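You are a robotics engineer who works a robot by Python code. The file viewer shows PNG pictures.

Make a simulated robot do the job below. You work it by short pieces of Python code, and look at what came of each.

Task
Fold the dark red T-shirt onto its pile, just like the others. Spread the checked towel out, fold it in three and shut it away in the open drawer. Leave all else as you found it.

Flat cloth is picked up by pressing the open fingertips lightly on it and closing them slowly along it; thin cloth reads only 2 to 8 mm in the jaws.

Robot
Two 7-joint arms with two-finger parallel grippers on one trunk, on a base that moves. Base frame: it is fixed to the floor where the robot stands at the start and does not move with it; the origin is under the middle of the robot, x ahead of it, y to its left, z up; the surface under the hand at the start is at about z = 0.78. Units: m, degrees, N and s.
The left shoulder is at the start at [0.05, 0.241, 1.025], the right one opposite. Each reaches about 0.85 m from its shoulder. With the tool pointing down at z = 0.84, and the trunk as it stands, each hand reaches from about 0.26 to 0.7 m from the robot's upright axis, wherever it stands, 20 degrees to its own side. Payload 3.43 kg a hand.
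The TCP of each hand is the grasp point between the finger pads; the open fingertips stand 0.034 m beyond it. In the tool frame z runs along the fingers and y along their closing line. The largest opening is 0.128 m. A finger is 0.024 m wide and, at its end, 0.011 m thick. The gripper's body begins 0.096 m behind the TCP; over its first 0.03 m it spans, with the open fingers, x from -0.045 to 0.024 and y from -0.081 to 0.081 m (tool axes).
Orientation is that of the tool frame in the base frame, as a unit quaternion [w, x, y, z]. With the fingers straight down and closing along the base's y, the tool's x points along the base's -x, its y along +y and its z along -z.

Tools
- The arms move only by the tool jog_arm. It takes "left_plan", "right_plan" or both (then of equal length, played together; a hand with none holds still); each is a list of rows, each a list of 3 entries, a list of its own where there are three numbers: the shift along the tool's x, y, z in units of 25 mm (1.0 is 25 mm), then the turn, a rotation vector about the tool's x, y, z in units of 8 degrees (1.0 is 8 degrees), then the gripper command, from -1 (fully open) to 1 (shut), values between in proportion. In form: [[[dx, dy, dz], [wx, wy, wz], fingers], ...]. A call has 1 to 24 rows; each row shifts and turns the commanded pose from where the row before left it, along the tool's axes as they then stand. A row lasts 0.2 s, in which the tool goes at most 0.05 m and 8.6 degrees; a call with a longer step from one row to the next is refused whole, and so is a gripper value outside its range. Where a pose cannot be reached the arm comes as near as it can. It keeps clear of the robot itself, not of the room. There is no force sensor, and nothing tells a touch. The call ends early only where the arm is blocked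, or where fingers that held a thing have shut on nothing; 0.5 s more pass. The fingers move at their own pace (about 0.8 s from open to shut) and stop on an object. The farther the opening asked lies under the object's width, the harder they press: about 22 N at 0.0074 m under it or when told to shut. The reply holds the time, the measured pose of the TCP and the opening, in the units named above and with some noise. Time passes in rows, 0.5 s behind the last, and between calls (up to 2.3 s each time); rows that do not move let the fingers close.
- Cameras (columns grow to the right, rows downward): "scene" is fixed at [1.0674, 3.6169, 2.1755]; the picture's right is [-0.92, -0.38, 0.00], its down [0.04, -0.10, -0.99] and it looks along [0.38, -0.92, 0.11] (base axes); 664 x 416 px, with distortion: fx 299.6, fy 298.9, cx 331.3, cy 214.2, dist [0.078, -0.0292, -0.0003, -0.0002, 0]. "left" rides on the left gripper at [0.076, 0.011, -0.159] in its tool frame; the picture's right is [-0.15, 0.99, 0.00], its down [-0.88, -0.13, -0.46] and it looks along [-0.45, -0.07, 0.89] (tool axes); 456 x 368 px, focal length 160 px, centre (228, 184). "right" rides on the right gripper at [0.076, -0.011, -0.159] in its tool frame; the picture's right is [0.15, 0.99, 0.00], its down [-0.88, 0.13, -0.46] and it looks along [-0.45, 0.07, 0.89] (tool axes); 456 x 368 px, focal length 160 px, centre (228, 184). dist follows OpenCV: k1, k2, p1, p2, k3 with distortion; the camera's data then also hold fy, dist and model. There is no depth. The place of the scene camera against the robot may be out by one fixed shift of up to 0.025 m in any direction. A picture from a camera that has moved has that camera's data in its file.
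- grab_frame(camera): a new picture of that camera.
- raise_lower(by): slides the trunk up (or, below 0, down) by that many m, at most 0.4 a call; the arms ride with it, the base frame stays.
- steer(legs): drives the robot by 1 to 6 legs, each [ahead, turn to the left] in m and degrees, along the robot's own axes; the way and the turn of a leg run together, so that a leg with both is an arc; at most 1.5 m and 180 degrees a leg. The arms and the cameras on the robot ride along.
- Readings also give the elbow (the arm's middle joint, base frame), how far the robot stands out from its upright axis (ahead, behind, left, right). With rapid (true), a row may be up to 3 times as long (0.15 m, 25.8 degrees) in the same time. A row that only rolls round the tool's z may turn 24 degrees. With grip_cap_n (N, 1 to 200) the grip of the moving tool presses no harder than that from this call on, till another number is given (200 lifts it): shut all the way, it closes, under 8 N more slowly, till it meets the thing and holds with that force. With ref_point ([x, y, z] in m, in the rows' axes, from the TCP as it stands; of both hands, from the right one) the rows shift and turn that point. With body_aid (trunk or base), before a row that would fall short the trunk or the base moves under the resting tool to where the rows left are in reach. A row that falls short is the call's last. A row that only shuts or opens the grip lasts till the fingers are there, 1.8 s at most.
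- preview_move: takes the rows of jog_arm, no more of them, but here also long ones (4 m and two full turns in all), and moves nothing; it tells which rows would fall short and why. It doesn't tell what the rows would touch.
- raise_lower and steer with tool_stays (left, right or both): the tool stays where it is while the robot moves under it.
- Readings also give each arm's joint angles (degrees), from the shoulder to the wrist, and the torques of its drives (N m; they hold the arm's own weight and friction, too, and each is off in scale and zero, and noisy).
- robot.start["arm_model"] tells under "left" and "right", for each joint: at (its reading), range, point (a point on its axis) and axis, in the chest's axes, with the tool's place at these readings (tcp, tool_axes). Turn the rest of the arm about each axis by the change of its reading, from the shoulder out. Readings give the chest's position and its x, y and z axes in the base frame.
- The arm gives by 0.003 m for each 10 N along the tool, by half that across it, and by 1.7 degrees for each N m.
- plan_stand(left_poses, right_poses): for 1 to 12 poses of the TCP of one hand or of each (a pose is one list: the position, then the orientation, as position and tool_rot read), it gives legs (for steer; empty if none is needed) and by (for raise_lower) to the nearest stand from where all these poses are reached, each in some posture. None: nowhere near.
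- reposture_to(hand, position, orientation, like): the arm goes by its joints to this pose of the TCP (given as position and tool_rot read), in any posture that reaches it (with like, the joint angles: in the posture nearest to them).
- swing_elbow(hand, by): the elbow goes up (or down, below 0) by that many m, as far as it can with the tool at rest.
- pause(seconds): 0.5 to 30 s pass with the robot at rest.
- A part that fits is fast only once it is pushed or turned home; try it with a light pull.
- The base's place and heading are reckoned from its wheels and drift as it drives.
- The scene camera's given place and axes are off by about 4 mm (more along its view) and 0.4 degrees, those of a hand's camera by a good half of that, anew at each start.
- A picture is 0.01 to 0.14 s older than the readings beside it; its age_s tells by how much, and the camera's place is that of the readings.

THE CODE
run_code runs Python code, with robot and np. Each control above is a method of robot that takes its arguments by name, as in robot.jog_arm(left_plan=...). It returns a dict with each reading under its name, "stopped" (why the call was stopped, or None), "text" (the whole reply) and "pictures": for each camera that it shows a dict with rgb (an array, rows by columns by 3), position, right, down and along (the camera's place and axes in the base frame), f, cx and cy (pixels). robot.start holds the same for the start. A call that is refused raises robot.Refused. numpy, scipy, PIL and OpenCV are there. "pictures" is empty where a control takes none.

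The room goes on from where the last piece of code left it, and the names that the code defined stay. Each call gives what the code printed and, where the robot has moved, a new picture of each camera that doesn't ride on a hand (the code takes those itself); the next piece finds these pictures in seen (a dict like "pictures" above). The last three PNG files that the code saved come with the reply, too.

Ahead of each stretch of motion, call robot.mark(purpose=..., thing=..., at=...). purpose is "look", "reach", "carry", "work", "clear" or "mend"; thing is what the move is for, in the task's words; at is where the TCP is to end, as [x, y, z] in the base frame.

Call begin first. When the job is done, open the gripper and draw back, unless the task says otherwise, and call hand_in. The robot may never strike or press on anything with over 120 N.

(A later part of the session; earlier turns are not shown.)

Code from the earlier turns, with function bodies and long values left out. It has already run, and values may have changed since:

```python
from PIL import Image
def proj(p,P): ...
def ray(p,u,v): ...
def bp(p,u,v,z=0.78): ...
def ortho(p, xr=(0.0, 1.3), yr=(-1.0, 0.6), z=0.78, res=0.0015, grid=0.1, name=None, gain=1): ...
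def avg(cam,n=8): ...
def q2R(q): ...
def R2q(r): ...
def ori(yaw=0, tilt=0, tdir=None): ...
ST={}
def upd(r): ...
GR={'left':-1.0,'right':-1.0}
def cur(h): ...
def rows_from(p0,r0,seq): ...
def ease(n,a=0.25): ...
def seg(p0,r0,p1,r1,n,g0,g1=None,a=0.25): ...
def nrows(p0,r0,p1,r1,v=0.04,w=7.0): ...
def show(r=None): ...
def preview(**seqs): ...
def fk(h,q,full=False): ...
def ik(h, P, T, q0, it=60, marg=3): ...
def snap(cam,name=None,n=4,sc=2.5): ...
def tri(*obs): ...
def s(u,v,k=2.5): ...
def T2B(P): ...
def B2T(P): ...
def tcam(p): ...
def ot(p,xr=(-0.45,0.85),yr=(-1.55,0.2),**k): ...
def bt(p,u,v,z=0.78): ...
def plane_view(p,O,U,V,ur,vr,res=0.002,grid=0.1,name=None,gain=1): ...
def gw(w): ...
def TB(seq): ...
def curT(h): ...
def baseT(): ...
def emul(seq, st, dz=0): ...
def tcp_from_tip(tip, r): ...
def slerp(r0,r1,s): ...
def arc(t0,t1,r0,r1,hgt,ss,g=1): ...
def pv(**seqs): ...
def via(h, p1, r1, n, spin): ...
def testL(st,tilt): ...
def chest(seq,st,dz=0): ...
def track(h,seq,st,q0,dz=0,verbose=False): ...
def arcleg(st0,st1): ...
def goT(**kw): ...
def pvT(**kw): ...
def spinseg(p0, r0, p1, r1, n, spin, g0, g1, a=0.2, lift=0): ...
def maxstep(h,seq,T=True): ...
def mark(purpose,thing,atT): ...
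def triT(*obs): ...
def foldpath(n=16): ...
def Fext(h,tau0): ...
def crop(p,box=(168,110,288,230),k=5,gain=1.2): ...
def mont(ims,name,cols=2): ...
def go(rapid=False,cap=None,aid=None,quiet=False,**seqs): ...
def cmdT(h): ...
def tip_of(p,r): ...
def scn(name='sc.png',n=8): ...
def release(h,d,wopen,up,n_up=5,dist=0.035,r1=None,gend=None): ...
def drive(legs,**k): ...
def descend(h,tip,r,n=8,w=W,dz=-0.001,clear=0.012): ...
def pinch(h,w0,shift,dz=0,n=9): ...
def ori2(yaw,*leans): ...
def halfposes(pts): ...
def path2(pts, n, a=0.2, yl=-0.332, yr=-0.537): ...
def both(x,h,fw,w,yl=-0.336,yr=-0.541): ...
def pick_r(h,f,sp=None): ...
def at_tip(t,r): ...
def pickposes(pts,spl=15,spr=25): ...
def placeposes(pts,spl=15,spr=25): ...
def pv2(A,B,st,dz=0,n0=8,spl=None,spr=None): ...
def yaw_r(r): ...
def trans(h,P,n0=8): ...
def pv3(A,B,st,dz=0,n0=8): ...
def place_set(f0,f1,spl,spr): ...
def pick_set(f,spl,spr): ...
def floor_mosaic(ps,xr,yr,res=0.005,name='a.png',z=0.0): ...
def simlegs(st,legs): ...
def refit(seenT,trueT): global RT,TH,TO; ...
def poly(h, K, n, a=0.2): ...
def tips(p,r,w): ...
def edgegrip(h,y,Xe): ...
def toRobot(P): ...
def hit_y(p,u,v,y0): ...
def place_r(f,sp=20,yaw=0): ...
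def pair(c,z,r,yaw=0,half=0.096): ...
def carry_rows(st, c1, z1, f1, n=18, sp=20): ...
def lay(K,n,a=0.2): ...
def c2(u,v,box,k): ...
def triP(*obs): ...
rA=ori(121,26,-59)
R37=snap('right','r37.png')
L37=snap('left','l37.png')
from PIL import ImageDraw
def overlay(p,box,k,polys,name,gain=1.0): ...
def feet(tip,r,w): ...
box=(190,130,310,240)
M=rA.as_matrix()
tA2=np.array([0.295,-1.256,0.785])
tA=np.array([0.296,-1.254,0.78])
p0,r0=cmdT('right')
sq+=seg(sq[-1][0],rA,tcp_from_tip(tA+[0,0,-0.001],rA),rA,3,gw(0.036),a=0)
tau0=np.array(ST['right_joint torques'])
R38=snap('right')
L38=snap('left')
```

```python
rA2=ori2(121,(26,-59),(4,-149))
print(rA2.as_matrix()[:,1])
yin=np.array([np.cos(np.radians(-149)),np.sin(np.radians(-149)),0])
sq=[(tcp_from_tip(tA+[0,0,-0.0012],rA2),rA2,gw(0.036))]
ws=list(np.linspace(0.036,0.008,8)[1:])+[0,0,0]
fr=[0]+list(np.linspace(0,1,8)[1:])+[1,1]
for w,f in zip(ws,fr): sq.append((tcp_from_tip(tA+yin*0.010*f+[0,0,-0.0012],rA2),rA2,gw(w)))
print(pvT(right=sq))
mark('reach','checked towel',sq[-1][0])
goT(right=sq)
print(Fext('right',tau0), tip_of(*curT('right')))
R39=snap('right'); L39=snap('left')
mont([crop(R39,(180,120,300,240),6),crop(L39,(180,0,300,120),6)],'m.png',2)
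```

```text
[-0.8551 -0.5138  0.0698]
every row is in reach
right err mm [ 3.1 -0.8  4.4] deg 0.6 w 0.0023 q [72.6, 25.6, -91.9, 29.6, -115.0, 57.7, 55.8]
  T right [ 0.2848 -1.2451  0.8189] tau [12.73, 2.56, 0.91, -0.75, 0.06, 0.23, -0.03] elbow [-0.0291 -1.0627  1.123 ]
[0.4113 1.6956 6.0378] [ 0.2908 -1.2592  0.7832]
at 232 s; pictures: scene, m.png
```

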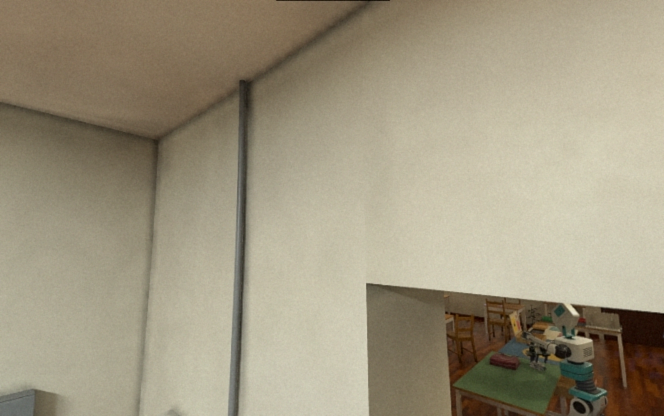

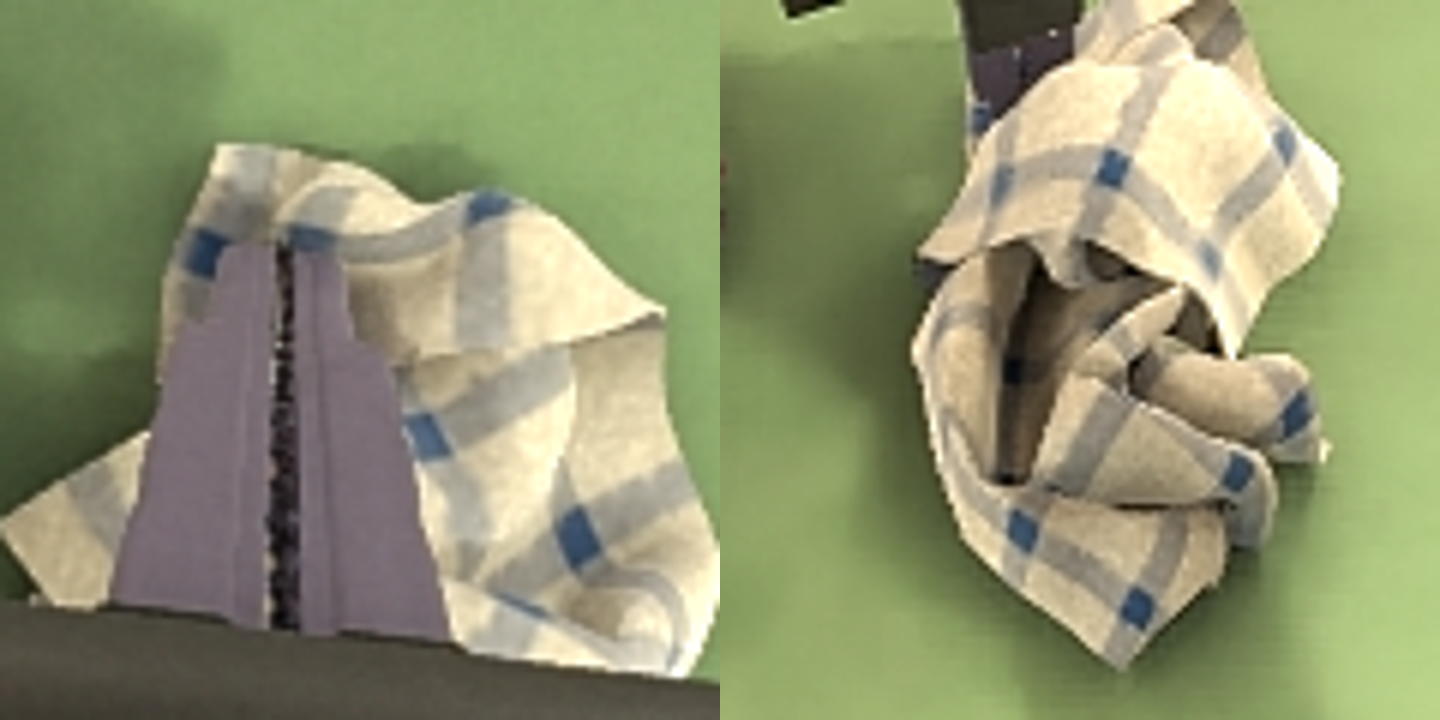

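```python
for j in robot.start['arm_model']['left']['joints'] if isinstance(robot.start['arm_model']['left'],dict) and 'joints' in robot.start['arm_model']['left'] else [robot.start['arm_model']['left']]: print(j)
p0,r0=cmdT('right')
r1=ori(125,30,-55)
sq=seg(p0,r0,np.array([0.262,-1.225,0.97]),r1,6,1,1,a=0.3)
print(pvT(right=sq))
mark('work','checked towel',sq[-1][0])
goT(right=sq)
R40=snap('right','r40.png'); L40=snap('left','l40.png')
```

```text
{'at': [115.11, 16.64, -91.75, 86.42, -66.27, 96.8, -109.09], 'range': [[-66.0, 170.0], [-23.0, 147.0], [-147.0, 147.0], [2.0, 144.0], [-164.0, 164.0], [-115.0, 115.0], [-172.0, 172.0]], 'point': [[0.05, 0.1768, 0.0], [0.05, 0.2412, 0.0], [0.1307, 0.2678, 0.0378], [0.3244, 0.3108, 0.1279], [0.3726, 0.2276, 0.1474], [0.4391, 0.0363, 0.1716], [0.4391, 0.0363, 0.1166]], 'axis': [[0.0, -1.0, 0.0], [-0.4244, 0.0, 0.9055], [-0.8676, -0.2863, -0.4067], [0.4163, 0.0293, -0.9088], [-0.3258, 0.9379, -0.119], [0.9446, 0.3282, 0.0004], [-0.0006, 0.0004, 1.0]], 'slides': [False, False, False, False, False, False, False], 'tcp': [0.4392, 0.0362, -0.0644], 'tool_axes': [[-1.0, -0.0011, -0.0006], [-0.0011, 1.0, -0.0004], [0.0006, -0.0004, -1.0]]}
every row is in reach
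right err mm [-0.2 -0.8  0.3] deg 0.2 w 0.0023 q [87.7, 46.9, -92.9, 70.2, -117.4, 71.7, 66.5]
  T right [ 0.262  -1.2259  0.9703] tau [15.74, -0.27, 5.65, -0.09, -0.41, -0.2, 0.0] elbow [-0.105  -1.1398  1.2   ]
at 234 s; pictures: scene, r40.png, l40.png
```

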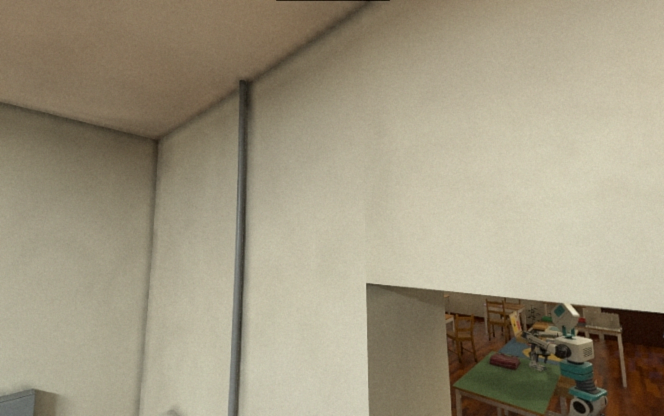

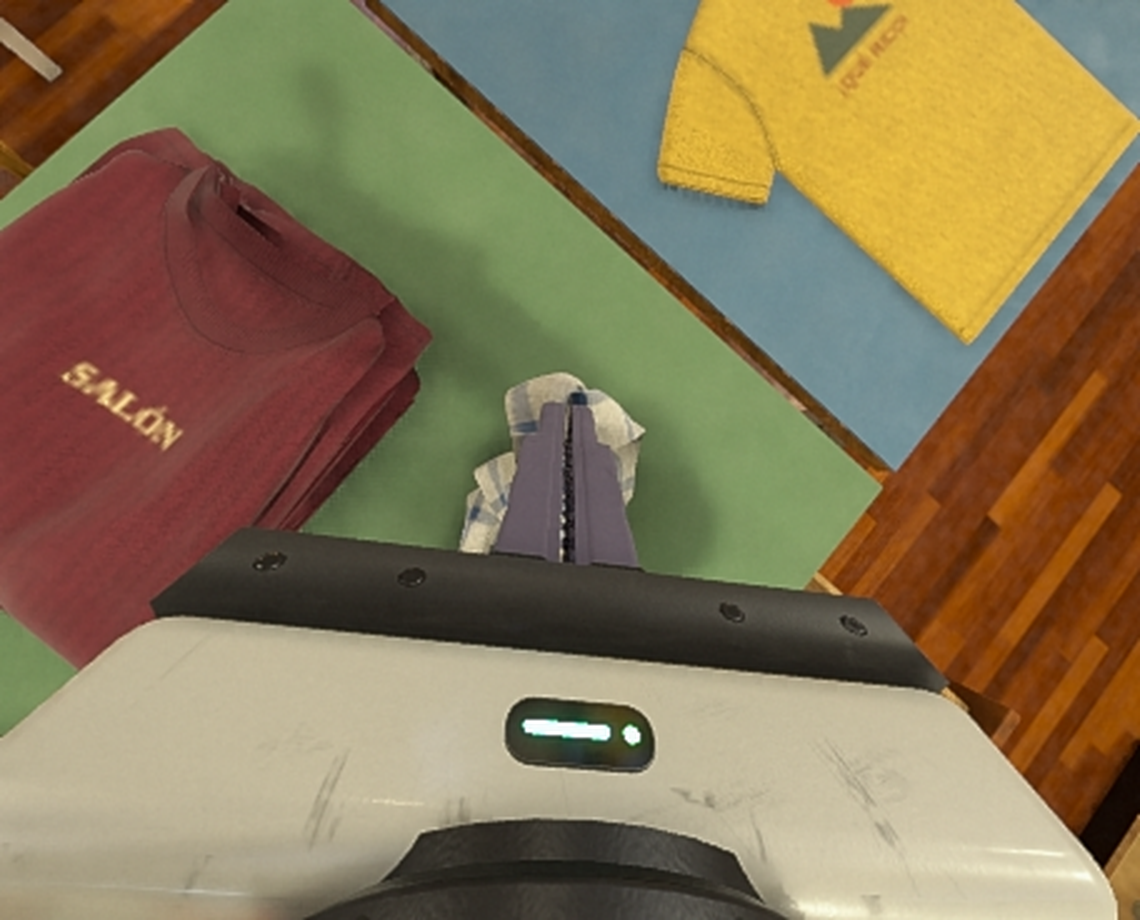

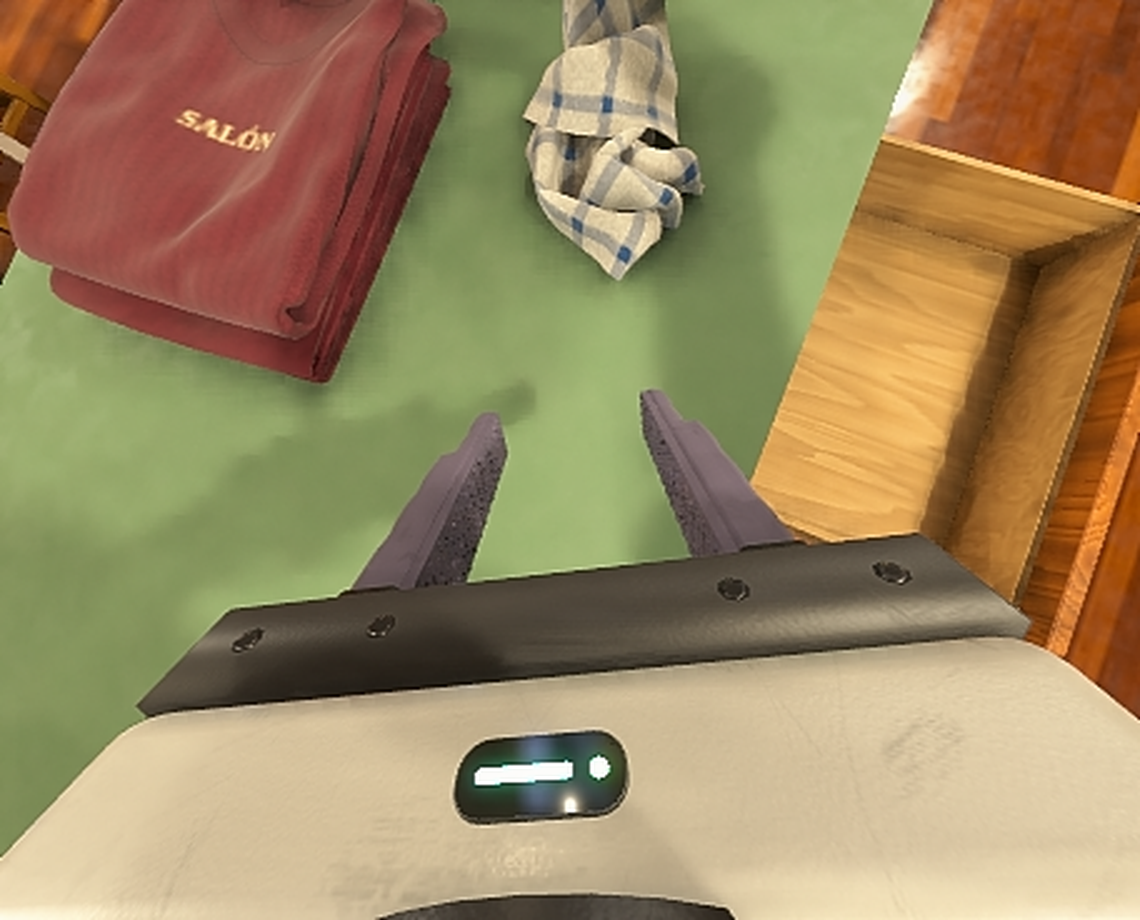

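```python
print(ST['left_joint angles'])
for (yw,tl,td,H) in [(170,60,-10,(0.2,-0.88,1.40)),(190,60,10,(0.2,-0.88,1.40)),(200,55,20,(0.2,-0.88,1.38)),(200,45,20,(0.2,-0.88,1.38))]:
    SR=poly('right',[(np.array([0.235,-1.17,1.15]),ori(135,40,-45),1),(np.array([0.21,-1.04,1.32]),slerp(ori(135,40,-45),ori(yw,tl,td),0.55),1),(np.array(H),ori(yw,tl,td),1)],20)
    print(yw,tl,td,maxstep('right',SR),pvT(right=SR))
for (yw,tl,td,H) in [(105,75,-75,(0.16,-0.66,1.08)),(95,75,-85,(0.18,-0.66,1.08)),(115,75,-65,(0.11,-0.68,1.08)),(95,85,-85,(0.18,-0.66,1.1))]:
    SL=poly('left',[(np.array([0.14,-0.76,1.0]),ori(112,50,-68),gw(0.07)),(np.array(H),ori(yw,tl,td),gw(0.06))],20)
    print(yw,tl,td,maxstep('left',SL),pvT(left=SL))
```

```text
[103.0, -2.8, -111.6, 99.3, -113.5, 51.8, 72.9]
170 60 -10 (np.float64(0.03564223249845904), np.float64(3.50321766054523)) every row is in reach
190 60 10 (np.float64(0.03564223249845903), np.float64(5.082323271252628)) every row is in reach
200 55 20 (np.float64(0.03580739156993573), np.float64(5.895355463201315)) every row is in reach
200 45 20 (np.float64(0.035807391569935725), np.float64(5.775539805351536)) every row is in reach
105 75 -75 (np.float64(0.017944472839355168), np.float64(3.0199447876293135)) left hand would fall short: row 16 (row 16: joint 4 at its end (1 is at the shoulder); short by 0.016 m and 3.0 degrees; another posture of the arm reaches the last pose; with body_aid the robot looks for a place from which the rows are in reach)
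95 75 -85 (np.float64(0.019843301952694112), np.float64(3.265980519743886)) every row is in reach
115 75 -65 (np.float64(0.018408060289494706), np.float64(2.9749436178100552)) left hand would fall short: row 13, 14, 15, 16, 17, 18, 19, 20 (row 13: joint 4, 5 at its end (1 is at the shoulder); short by 0.003 m and 1.0 degrees; the last pose is in reach with the trunk moved by -0.25 m; with body_aid the robot looks for a place from which the rows are in reach)
95 85 -85 (np.float64(0.023393351563029203), np.float64(3.7707994401447733)) every row is in reach
at 234 s; pictures: scene
```

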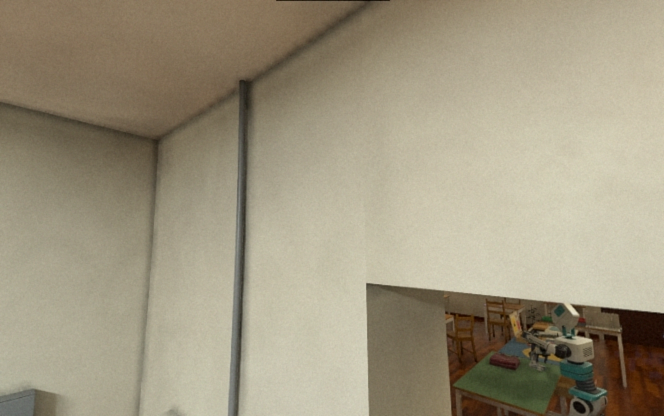

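```python
rH=ori(170,55,-10)
SR=poly('right',[(np.array([0.235,-1.175,1.15]),ori(135,40,-45),1),(np.array([0.205,-1.05,1.33]),slerp(ori(135,40,-45),rH,0.55),1),(np.array([0.19,-0.90,1.41]),rH,1)],22,a=0.3)
SL=poly('left',[(np.array([0.145,-0.77,1.0]),ori(112,50,-68),gw(0.07)),(np.array([0.19,-0.67,1.10]),ori(95,82,-85),gw(0.06))],16,a=0.25)
SL+= [SL[-1]]*6
print(maxstep('right',SR),maxstep('left',SL)); t=pvT(left=SL,right=SR); print(t)
if 'every' in t and 'short' not in t:
    mark('work','checked towel',SR[-1][0])
    goT(left=SL,right=SR)
    R41=snap('right','r41.png'); L41=snap('left','l41.png'); scn()
```

```text
(np.float64(0.03516866592731762), np.float64(3.3749281540611618)) (np.float64(0.027390758624129465), np.float64(4.597721925623637))
every row is in reach
left err mm [ 0.1 -0.4  0.1] deg 0.5 w 0.0615 q [103.4, 72.3, -121.9, 130.3, -145.8, -12.3, 44.3]
right err mm [-0.5  0.6 -0.4] deg 0.3 w 0.0023 q [128.5, 36.1, -69.7, 100.7, -98.3, 97.0, 56.9]
  T left [ 0.1902 -0.6703  1.1001] tau [8.52, -1.68, 5.33, 1.26, 0.03, -0.72, 0.09] elbow [ 0.0799 -0.1654  1.226 ]
  T right [ 0.1893 -0.8996  1.4096] tau [9.77, -1.09, 3.89, -3.05, -0.73, -0.71, -0.01] elbow [-0.1161 -1.0896  1.379 ]
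at 244 s; pictures: scene, r41.png, l41.png, sc.png
```

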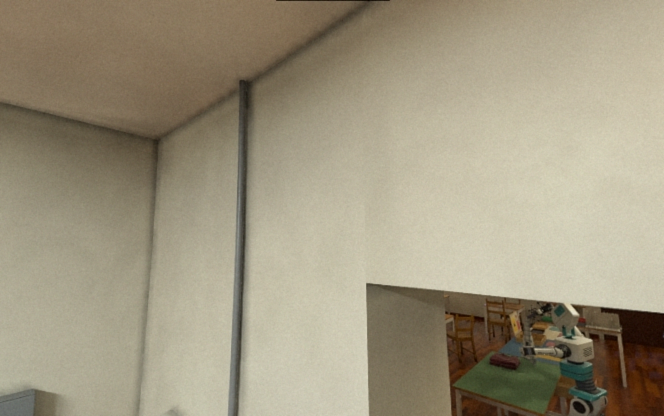

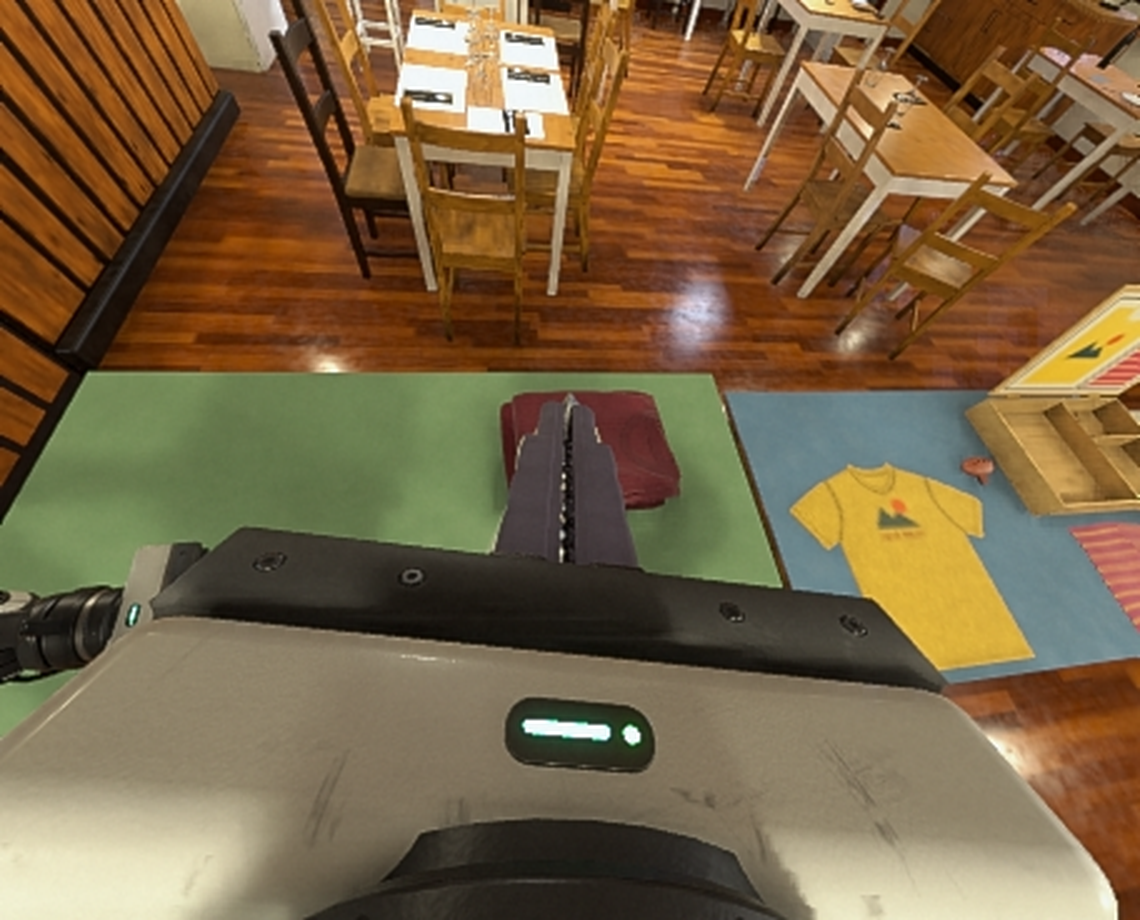

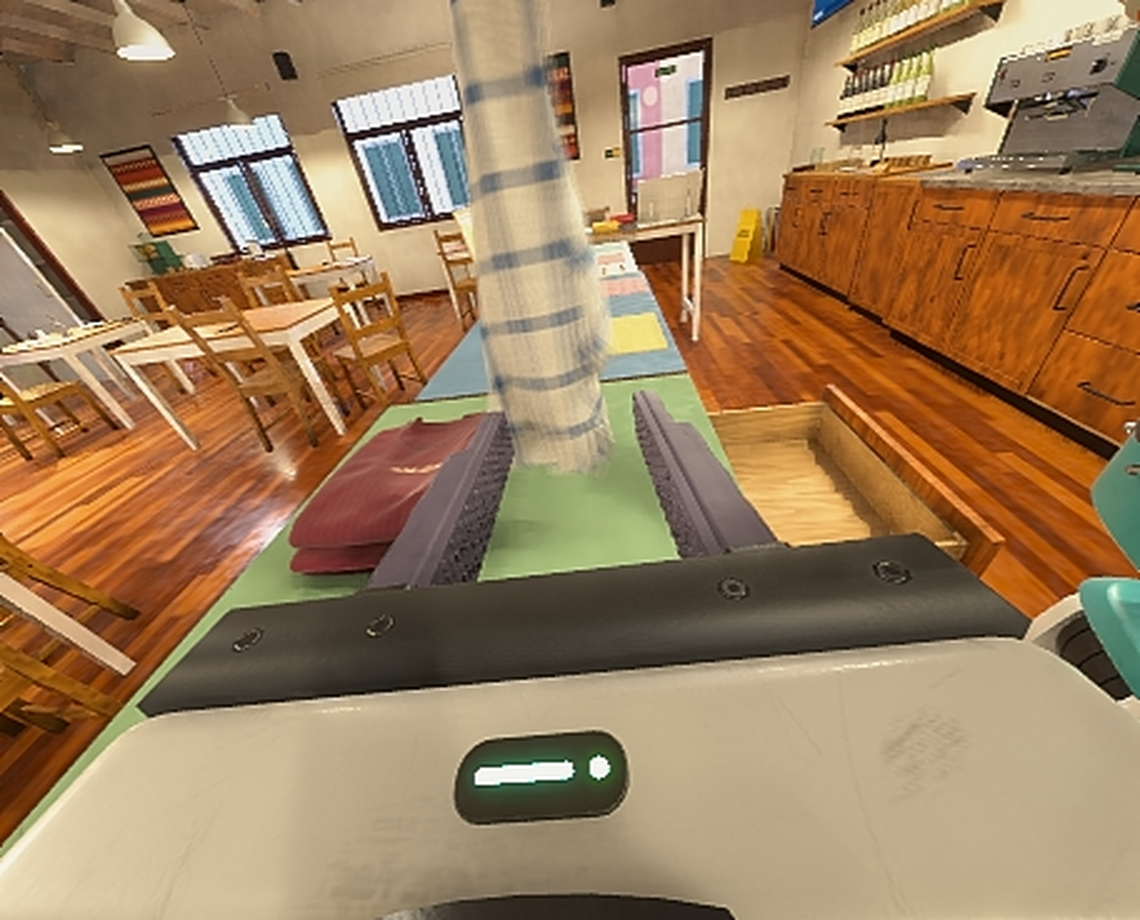

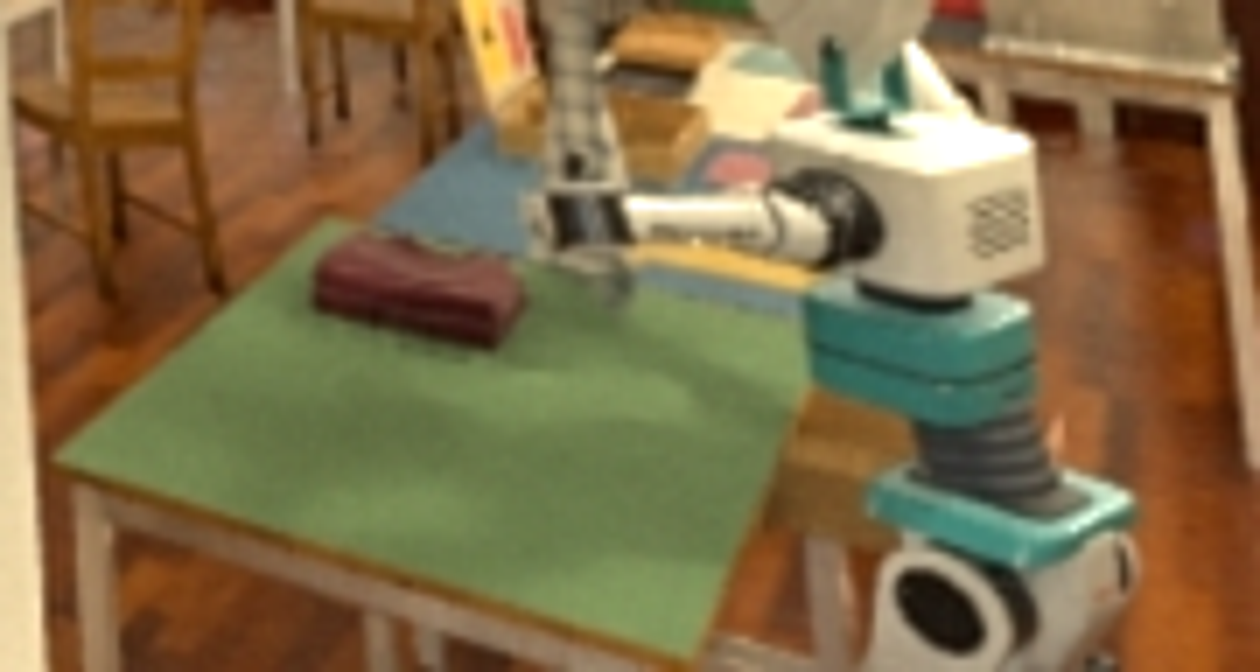

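```python
ps=[snap('left',n=1) for i in range(4)]
mont([crop(p,(160,0,280,210),4,1.1) for p in ps],'m.png',4)
```

```text
at 245 s; pictures: m.png
```

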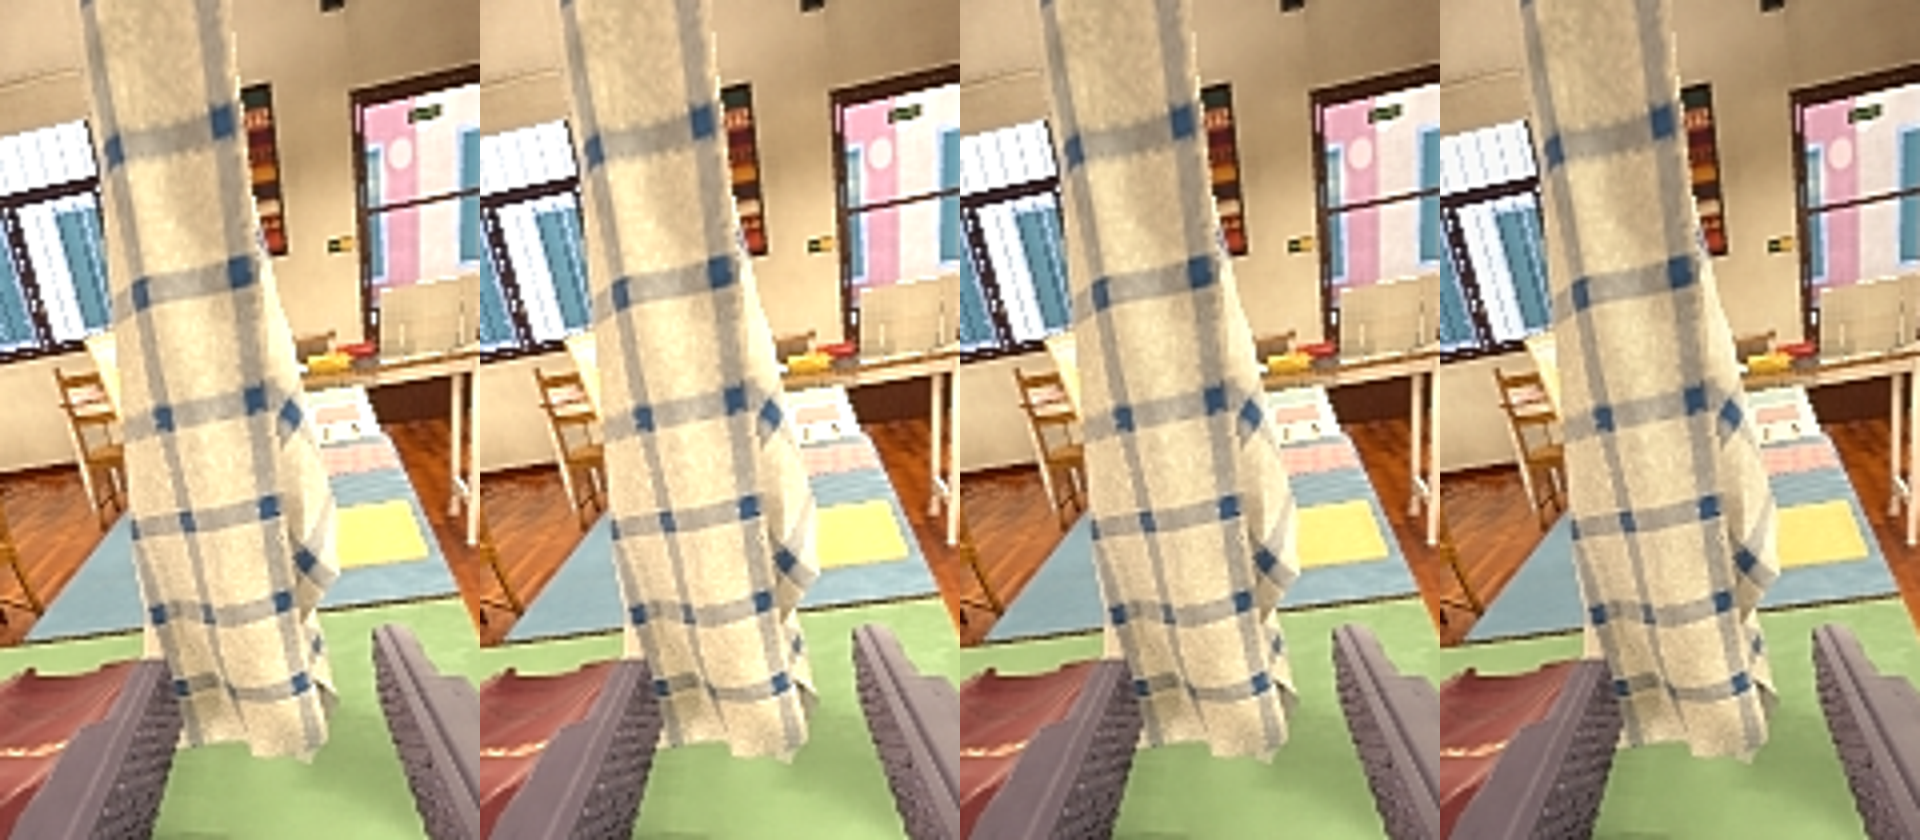

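```python
L42=snap('left',n=4)
box=(160,0,280,210)
def rayT(p,u,v):
    d=np.array(p['along'])+np.array(p['right'])*(u-p['cx'])/p['f']+np.array(p['down'])*(v-p['cy'])/p['f']
    o=B2T(p['position']); e=B2T(np.array(p['position'])+d); return o,e-o
def onY(p,u,v,Y):
    o,d=rayT(p,u,v); return o+d*(Y-o[1])/d[1]
print(B2T(L42['position']))
pts=[(222,122),(240,271),(256,399),(270,506),(283,601),(302,682),(312,762),(335,575),(305,562),(290,415),(338,703)]
for Y in(-0.85,-0.87,-0.89):
    print(Y)
    for u,v in pts: print('  ',(u,v),np.round(onY(L42,*c2(u,v,box,4),Y),3))
crop(L42,(185,80,265,200),9,1.05).save('c.png')
crop(L42,(165,0,255,110),9,1.05).save('c2.png')
S=avg('scene',8); crop(S,(505,295,600,385),10,1.6).save('sc.png')
```

```text
[ 0.1663 -0.5265  1.1988]
-0.85
   (222, 122) [ 0.201 -0.85   1.248]
   (240, 271) [ 0.202 -0.85   1.203]
   (256, 399) [ 0.203 -0.85   1.156]
   (270, 506) [ 0.204 -0.85   1.108]
   (283, 601) [ 0.204 -0.85   1.057]
   (302, 682) [ 0.2   -0.85   1.005]
   (312, 762) [ 0.201 -0.85   0.945]
   (335, 575) [ 0.175 -0.85   1.069]
   (305, 562) [ 0.19  -0.85   1.078]
   (290, 415) [ 0.189 -0.85   1.147]
   (338, 703) [ 0.18  -0.85   0.989]
-0.87
   (222, 122) [ 0.203 -0.87   1.251]
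   (240, 271) [ 0.204 -0.87   1.204]
   (256, 399) [ 0.205 -0.87   1.153]
   (270, 506) [ 0.206 -0.87   1.103]
   (283, 601) [ 0.207 -0.87   1.049]
   (302, 682) [ 0.202 -0.87   0.993]
   (312, 762) [ 0.203 -0.87   0.929]
   (335, 575) [ 0.176 -0.87   1.061]
   (305, 562) [ 0.191 -0.87   1.07 ]
   (290, 415) [ 0.19  -0.87   1.144]
   (338, 703) [ 0.181 -0.87   0.976]
-0.89
   (222, 122) [ 0.205 -0.89   1.254]
   (240, 271) [ 0.206 -0.89   1.204]
   (256, 399) [ 0.208 -0.89   1.151]
   (270, 506) [ 0.208 -0.89   1.097]
   (283, 601) [ 0.209 -0.89   1.04 ]
   (302, 682) [ 0.204 -0.89   0.981]
   (312, 762) [ 0.205 -0.89   0.914]
   (335, 575) [ 0.176 -0.89   1.053]
   (305, 562) [ 0.193 -0.89   1.063]
   (290, 415) [ 0.191 -0.89   1.141]
   (338, 703) [ 0.182 -0.89   0.963]
at 245 s; pictures: c.png, c2.png, sc.png
```

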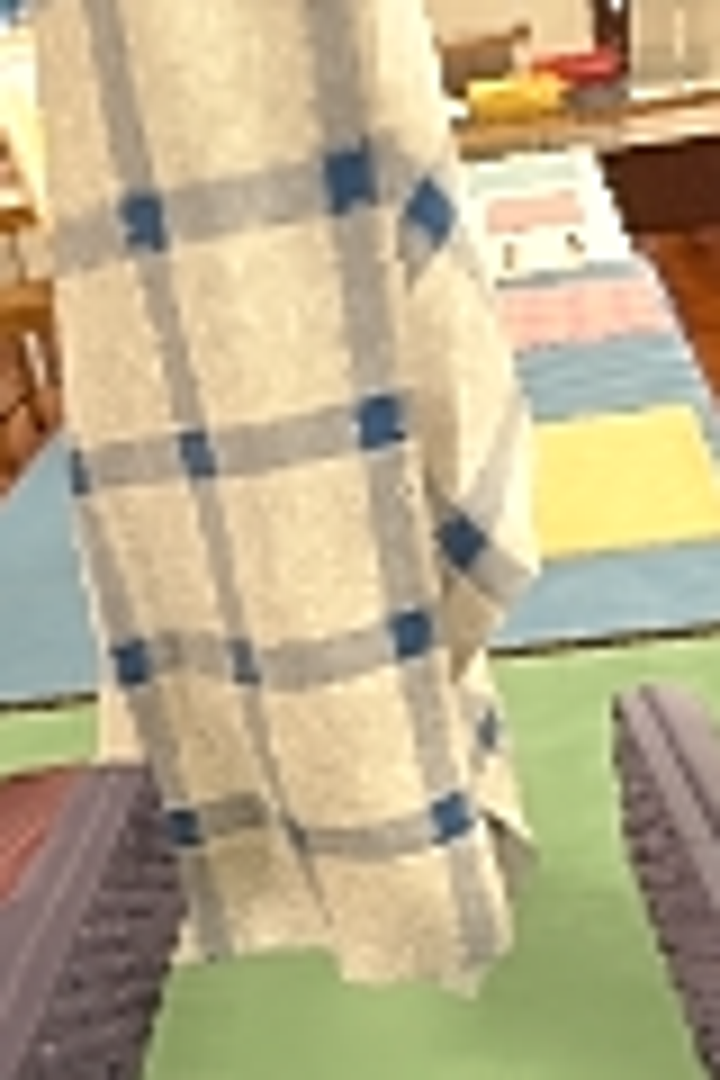

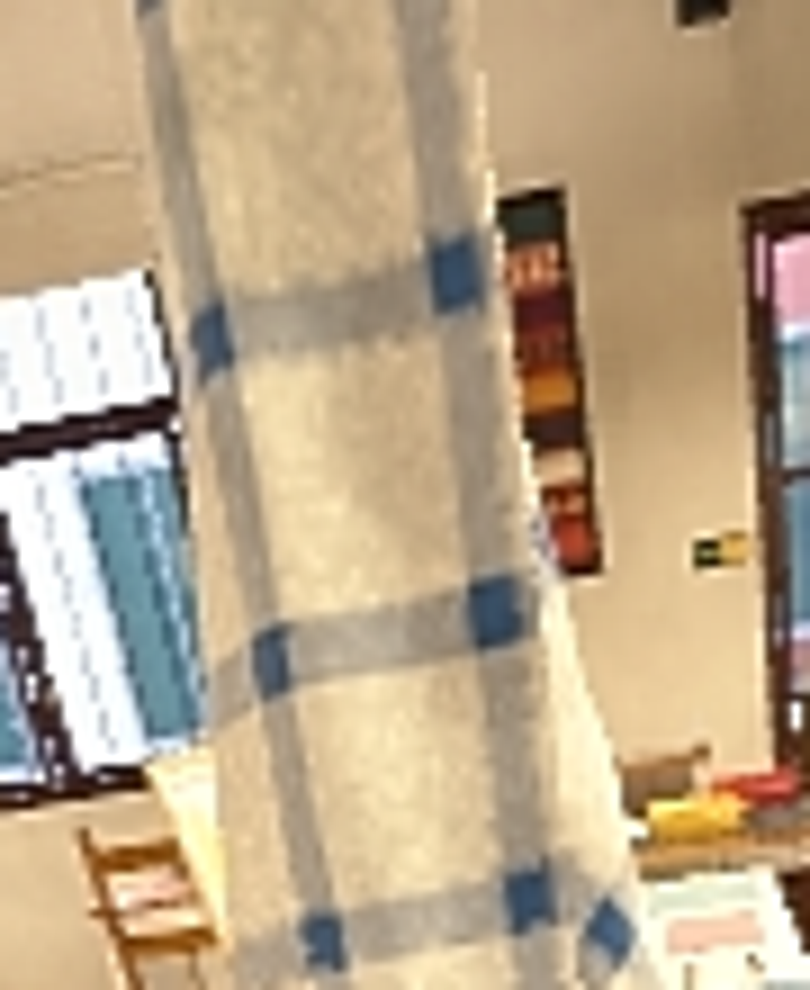

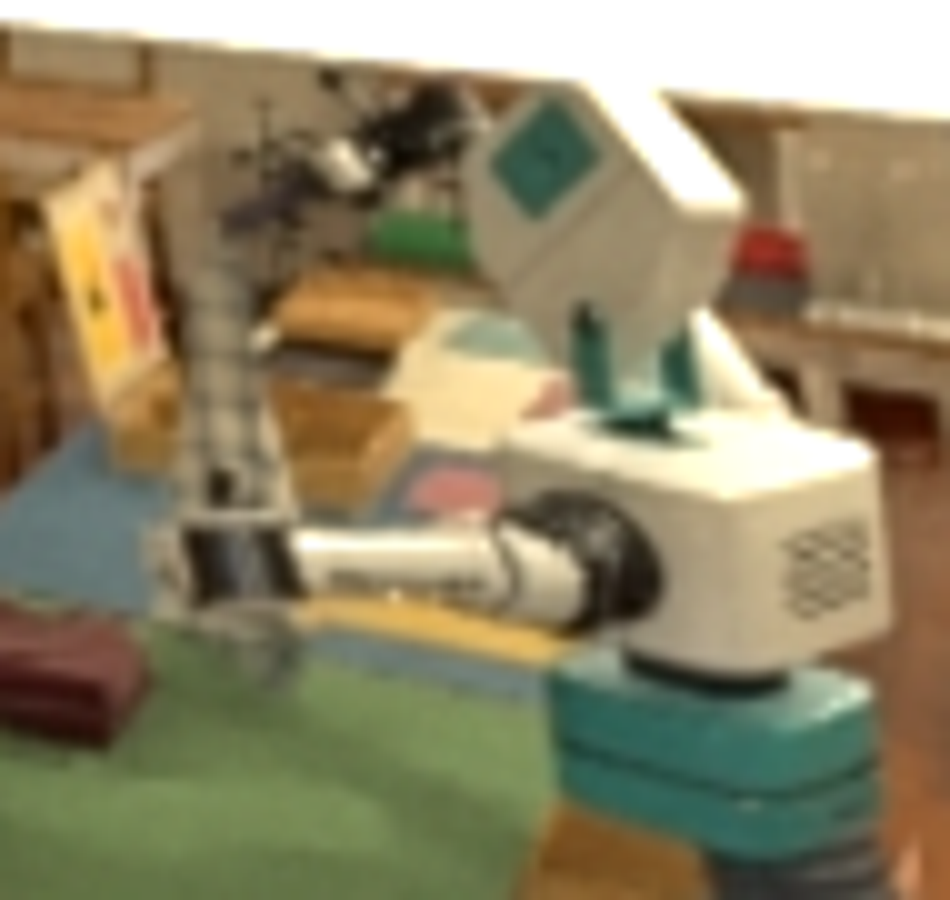

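```python
p0,r0=cmdT('right')
r1=ori(85,52,-10)
tipH=p0+0.034*r0.as_matrix()[:,2]; print(tipH)
p1=tipH-0.034*r1.as_matrix()[:,2]
SR=seg(p0,r0,p1,r1,14,1,1,a=0.35)
print(maxstep('right',SR)); t=pvT(right=SR); print(t)
if 'every' in t and 'short' not in t:
    mark('work','checked towel',SR[-1][0])
    goT(right=SR)
    R43=snap('right','r43.png',n=1); L43=snap('left','l43.png',n=1)
```

```text
[ 0.2174 -0.9048  1.3905]
(np.float64(0.0009512890642963995), np.float64(8.130485374613212))
every row is in reach
right err mm [-0.7  0.3 -1.1] deg 0.4 w 0.0023 q [126.6, 33.9, -66.5, 96.9, -98.0, 100.7, 139.8]
  T right [ 0.1903 -0.9001  1.4103] tau [10.51, -1.66, 3.72, -3.18, -0.71, -0.54, 0.0] elbow [-0.1035 -1.0832  1.376 ]
at 249 s; pictures: scene, r43.png, l43.png
```

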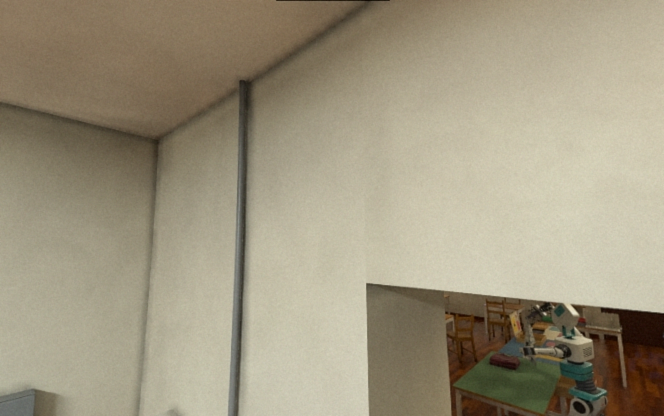

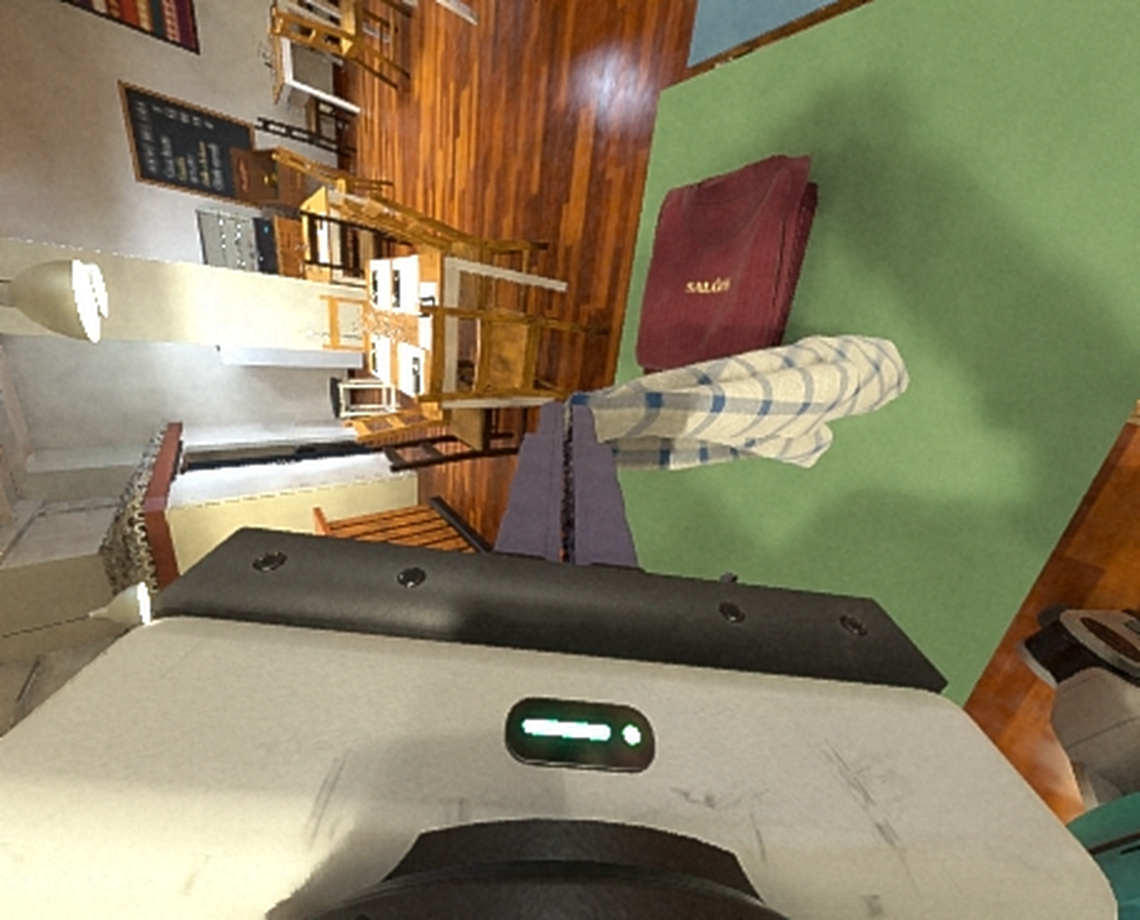

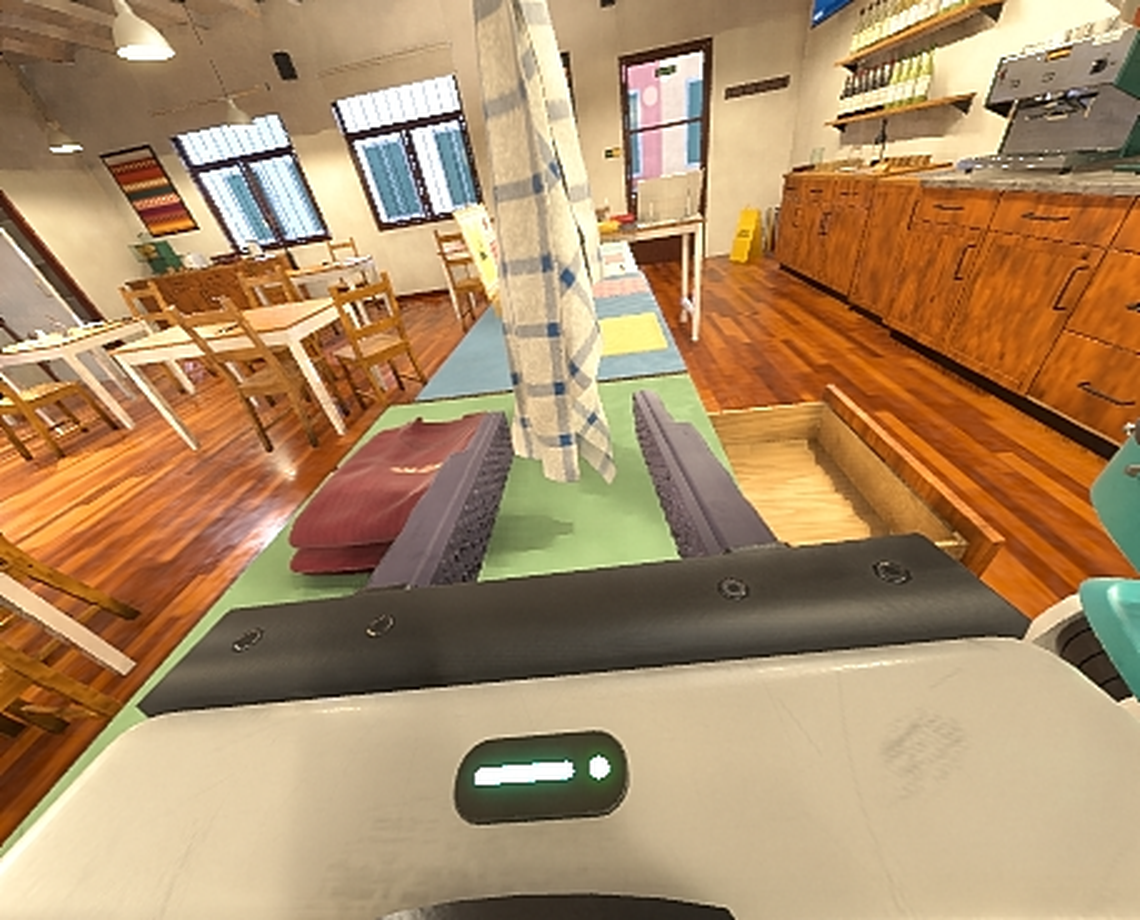

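```python
L44=snap('left',n=4); R44=snap('right',n=4)
mont([crop(L44,(180,0,260,105),10,1.0),crop(L44,(185,95,265,200),10,1.0)],'c.png',2)
crop(R44,(220,120,380,205),9,1.0).save('c2.png')
```

```text
at 251 s; pictures: c.png, c2.png
```

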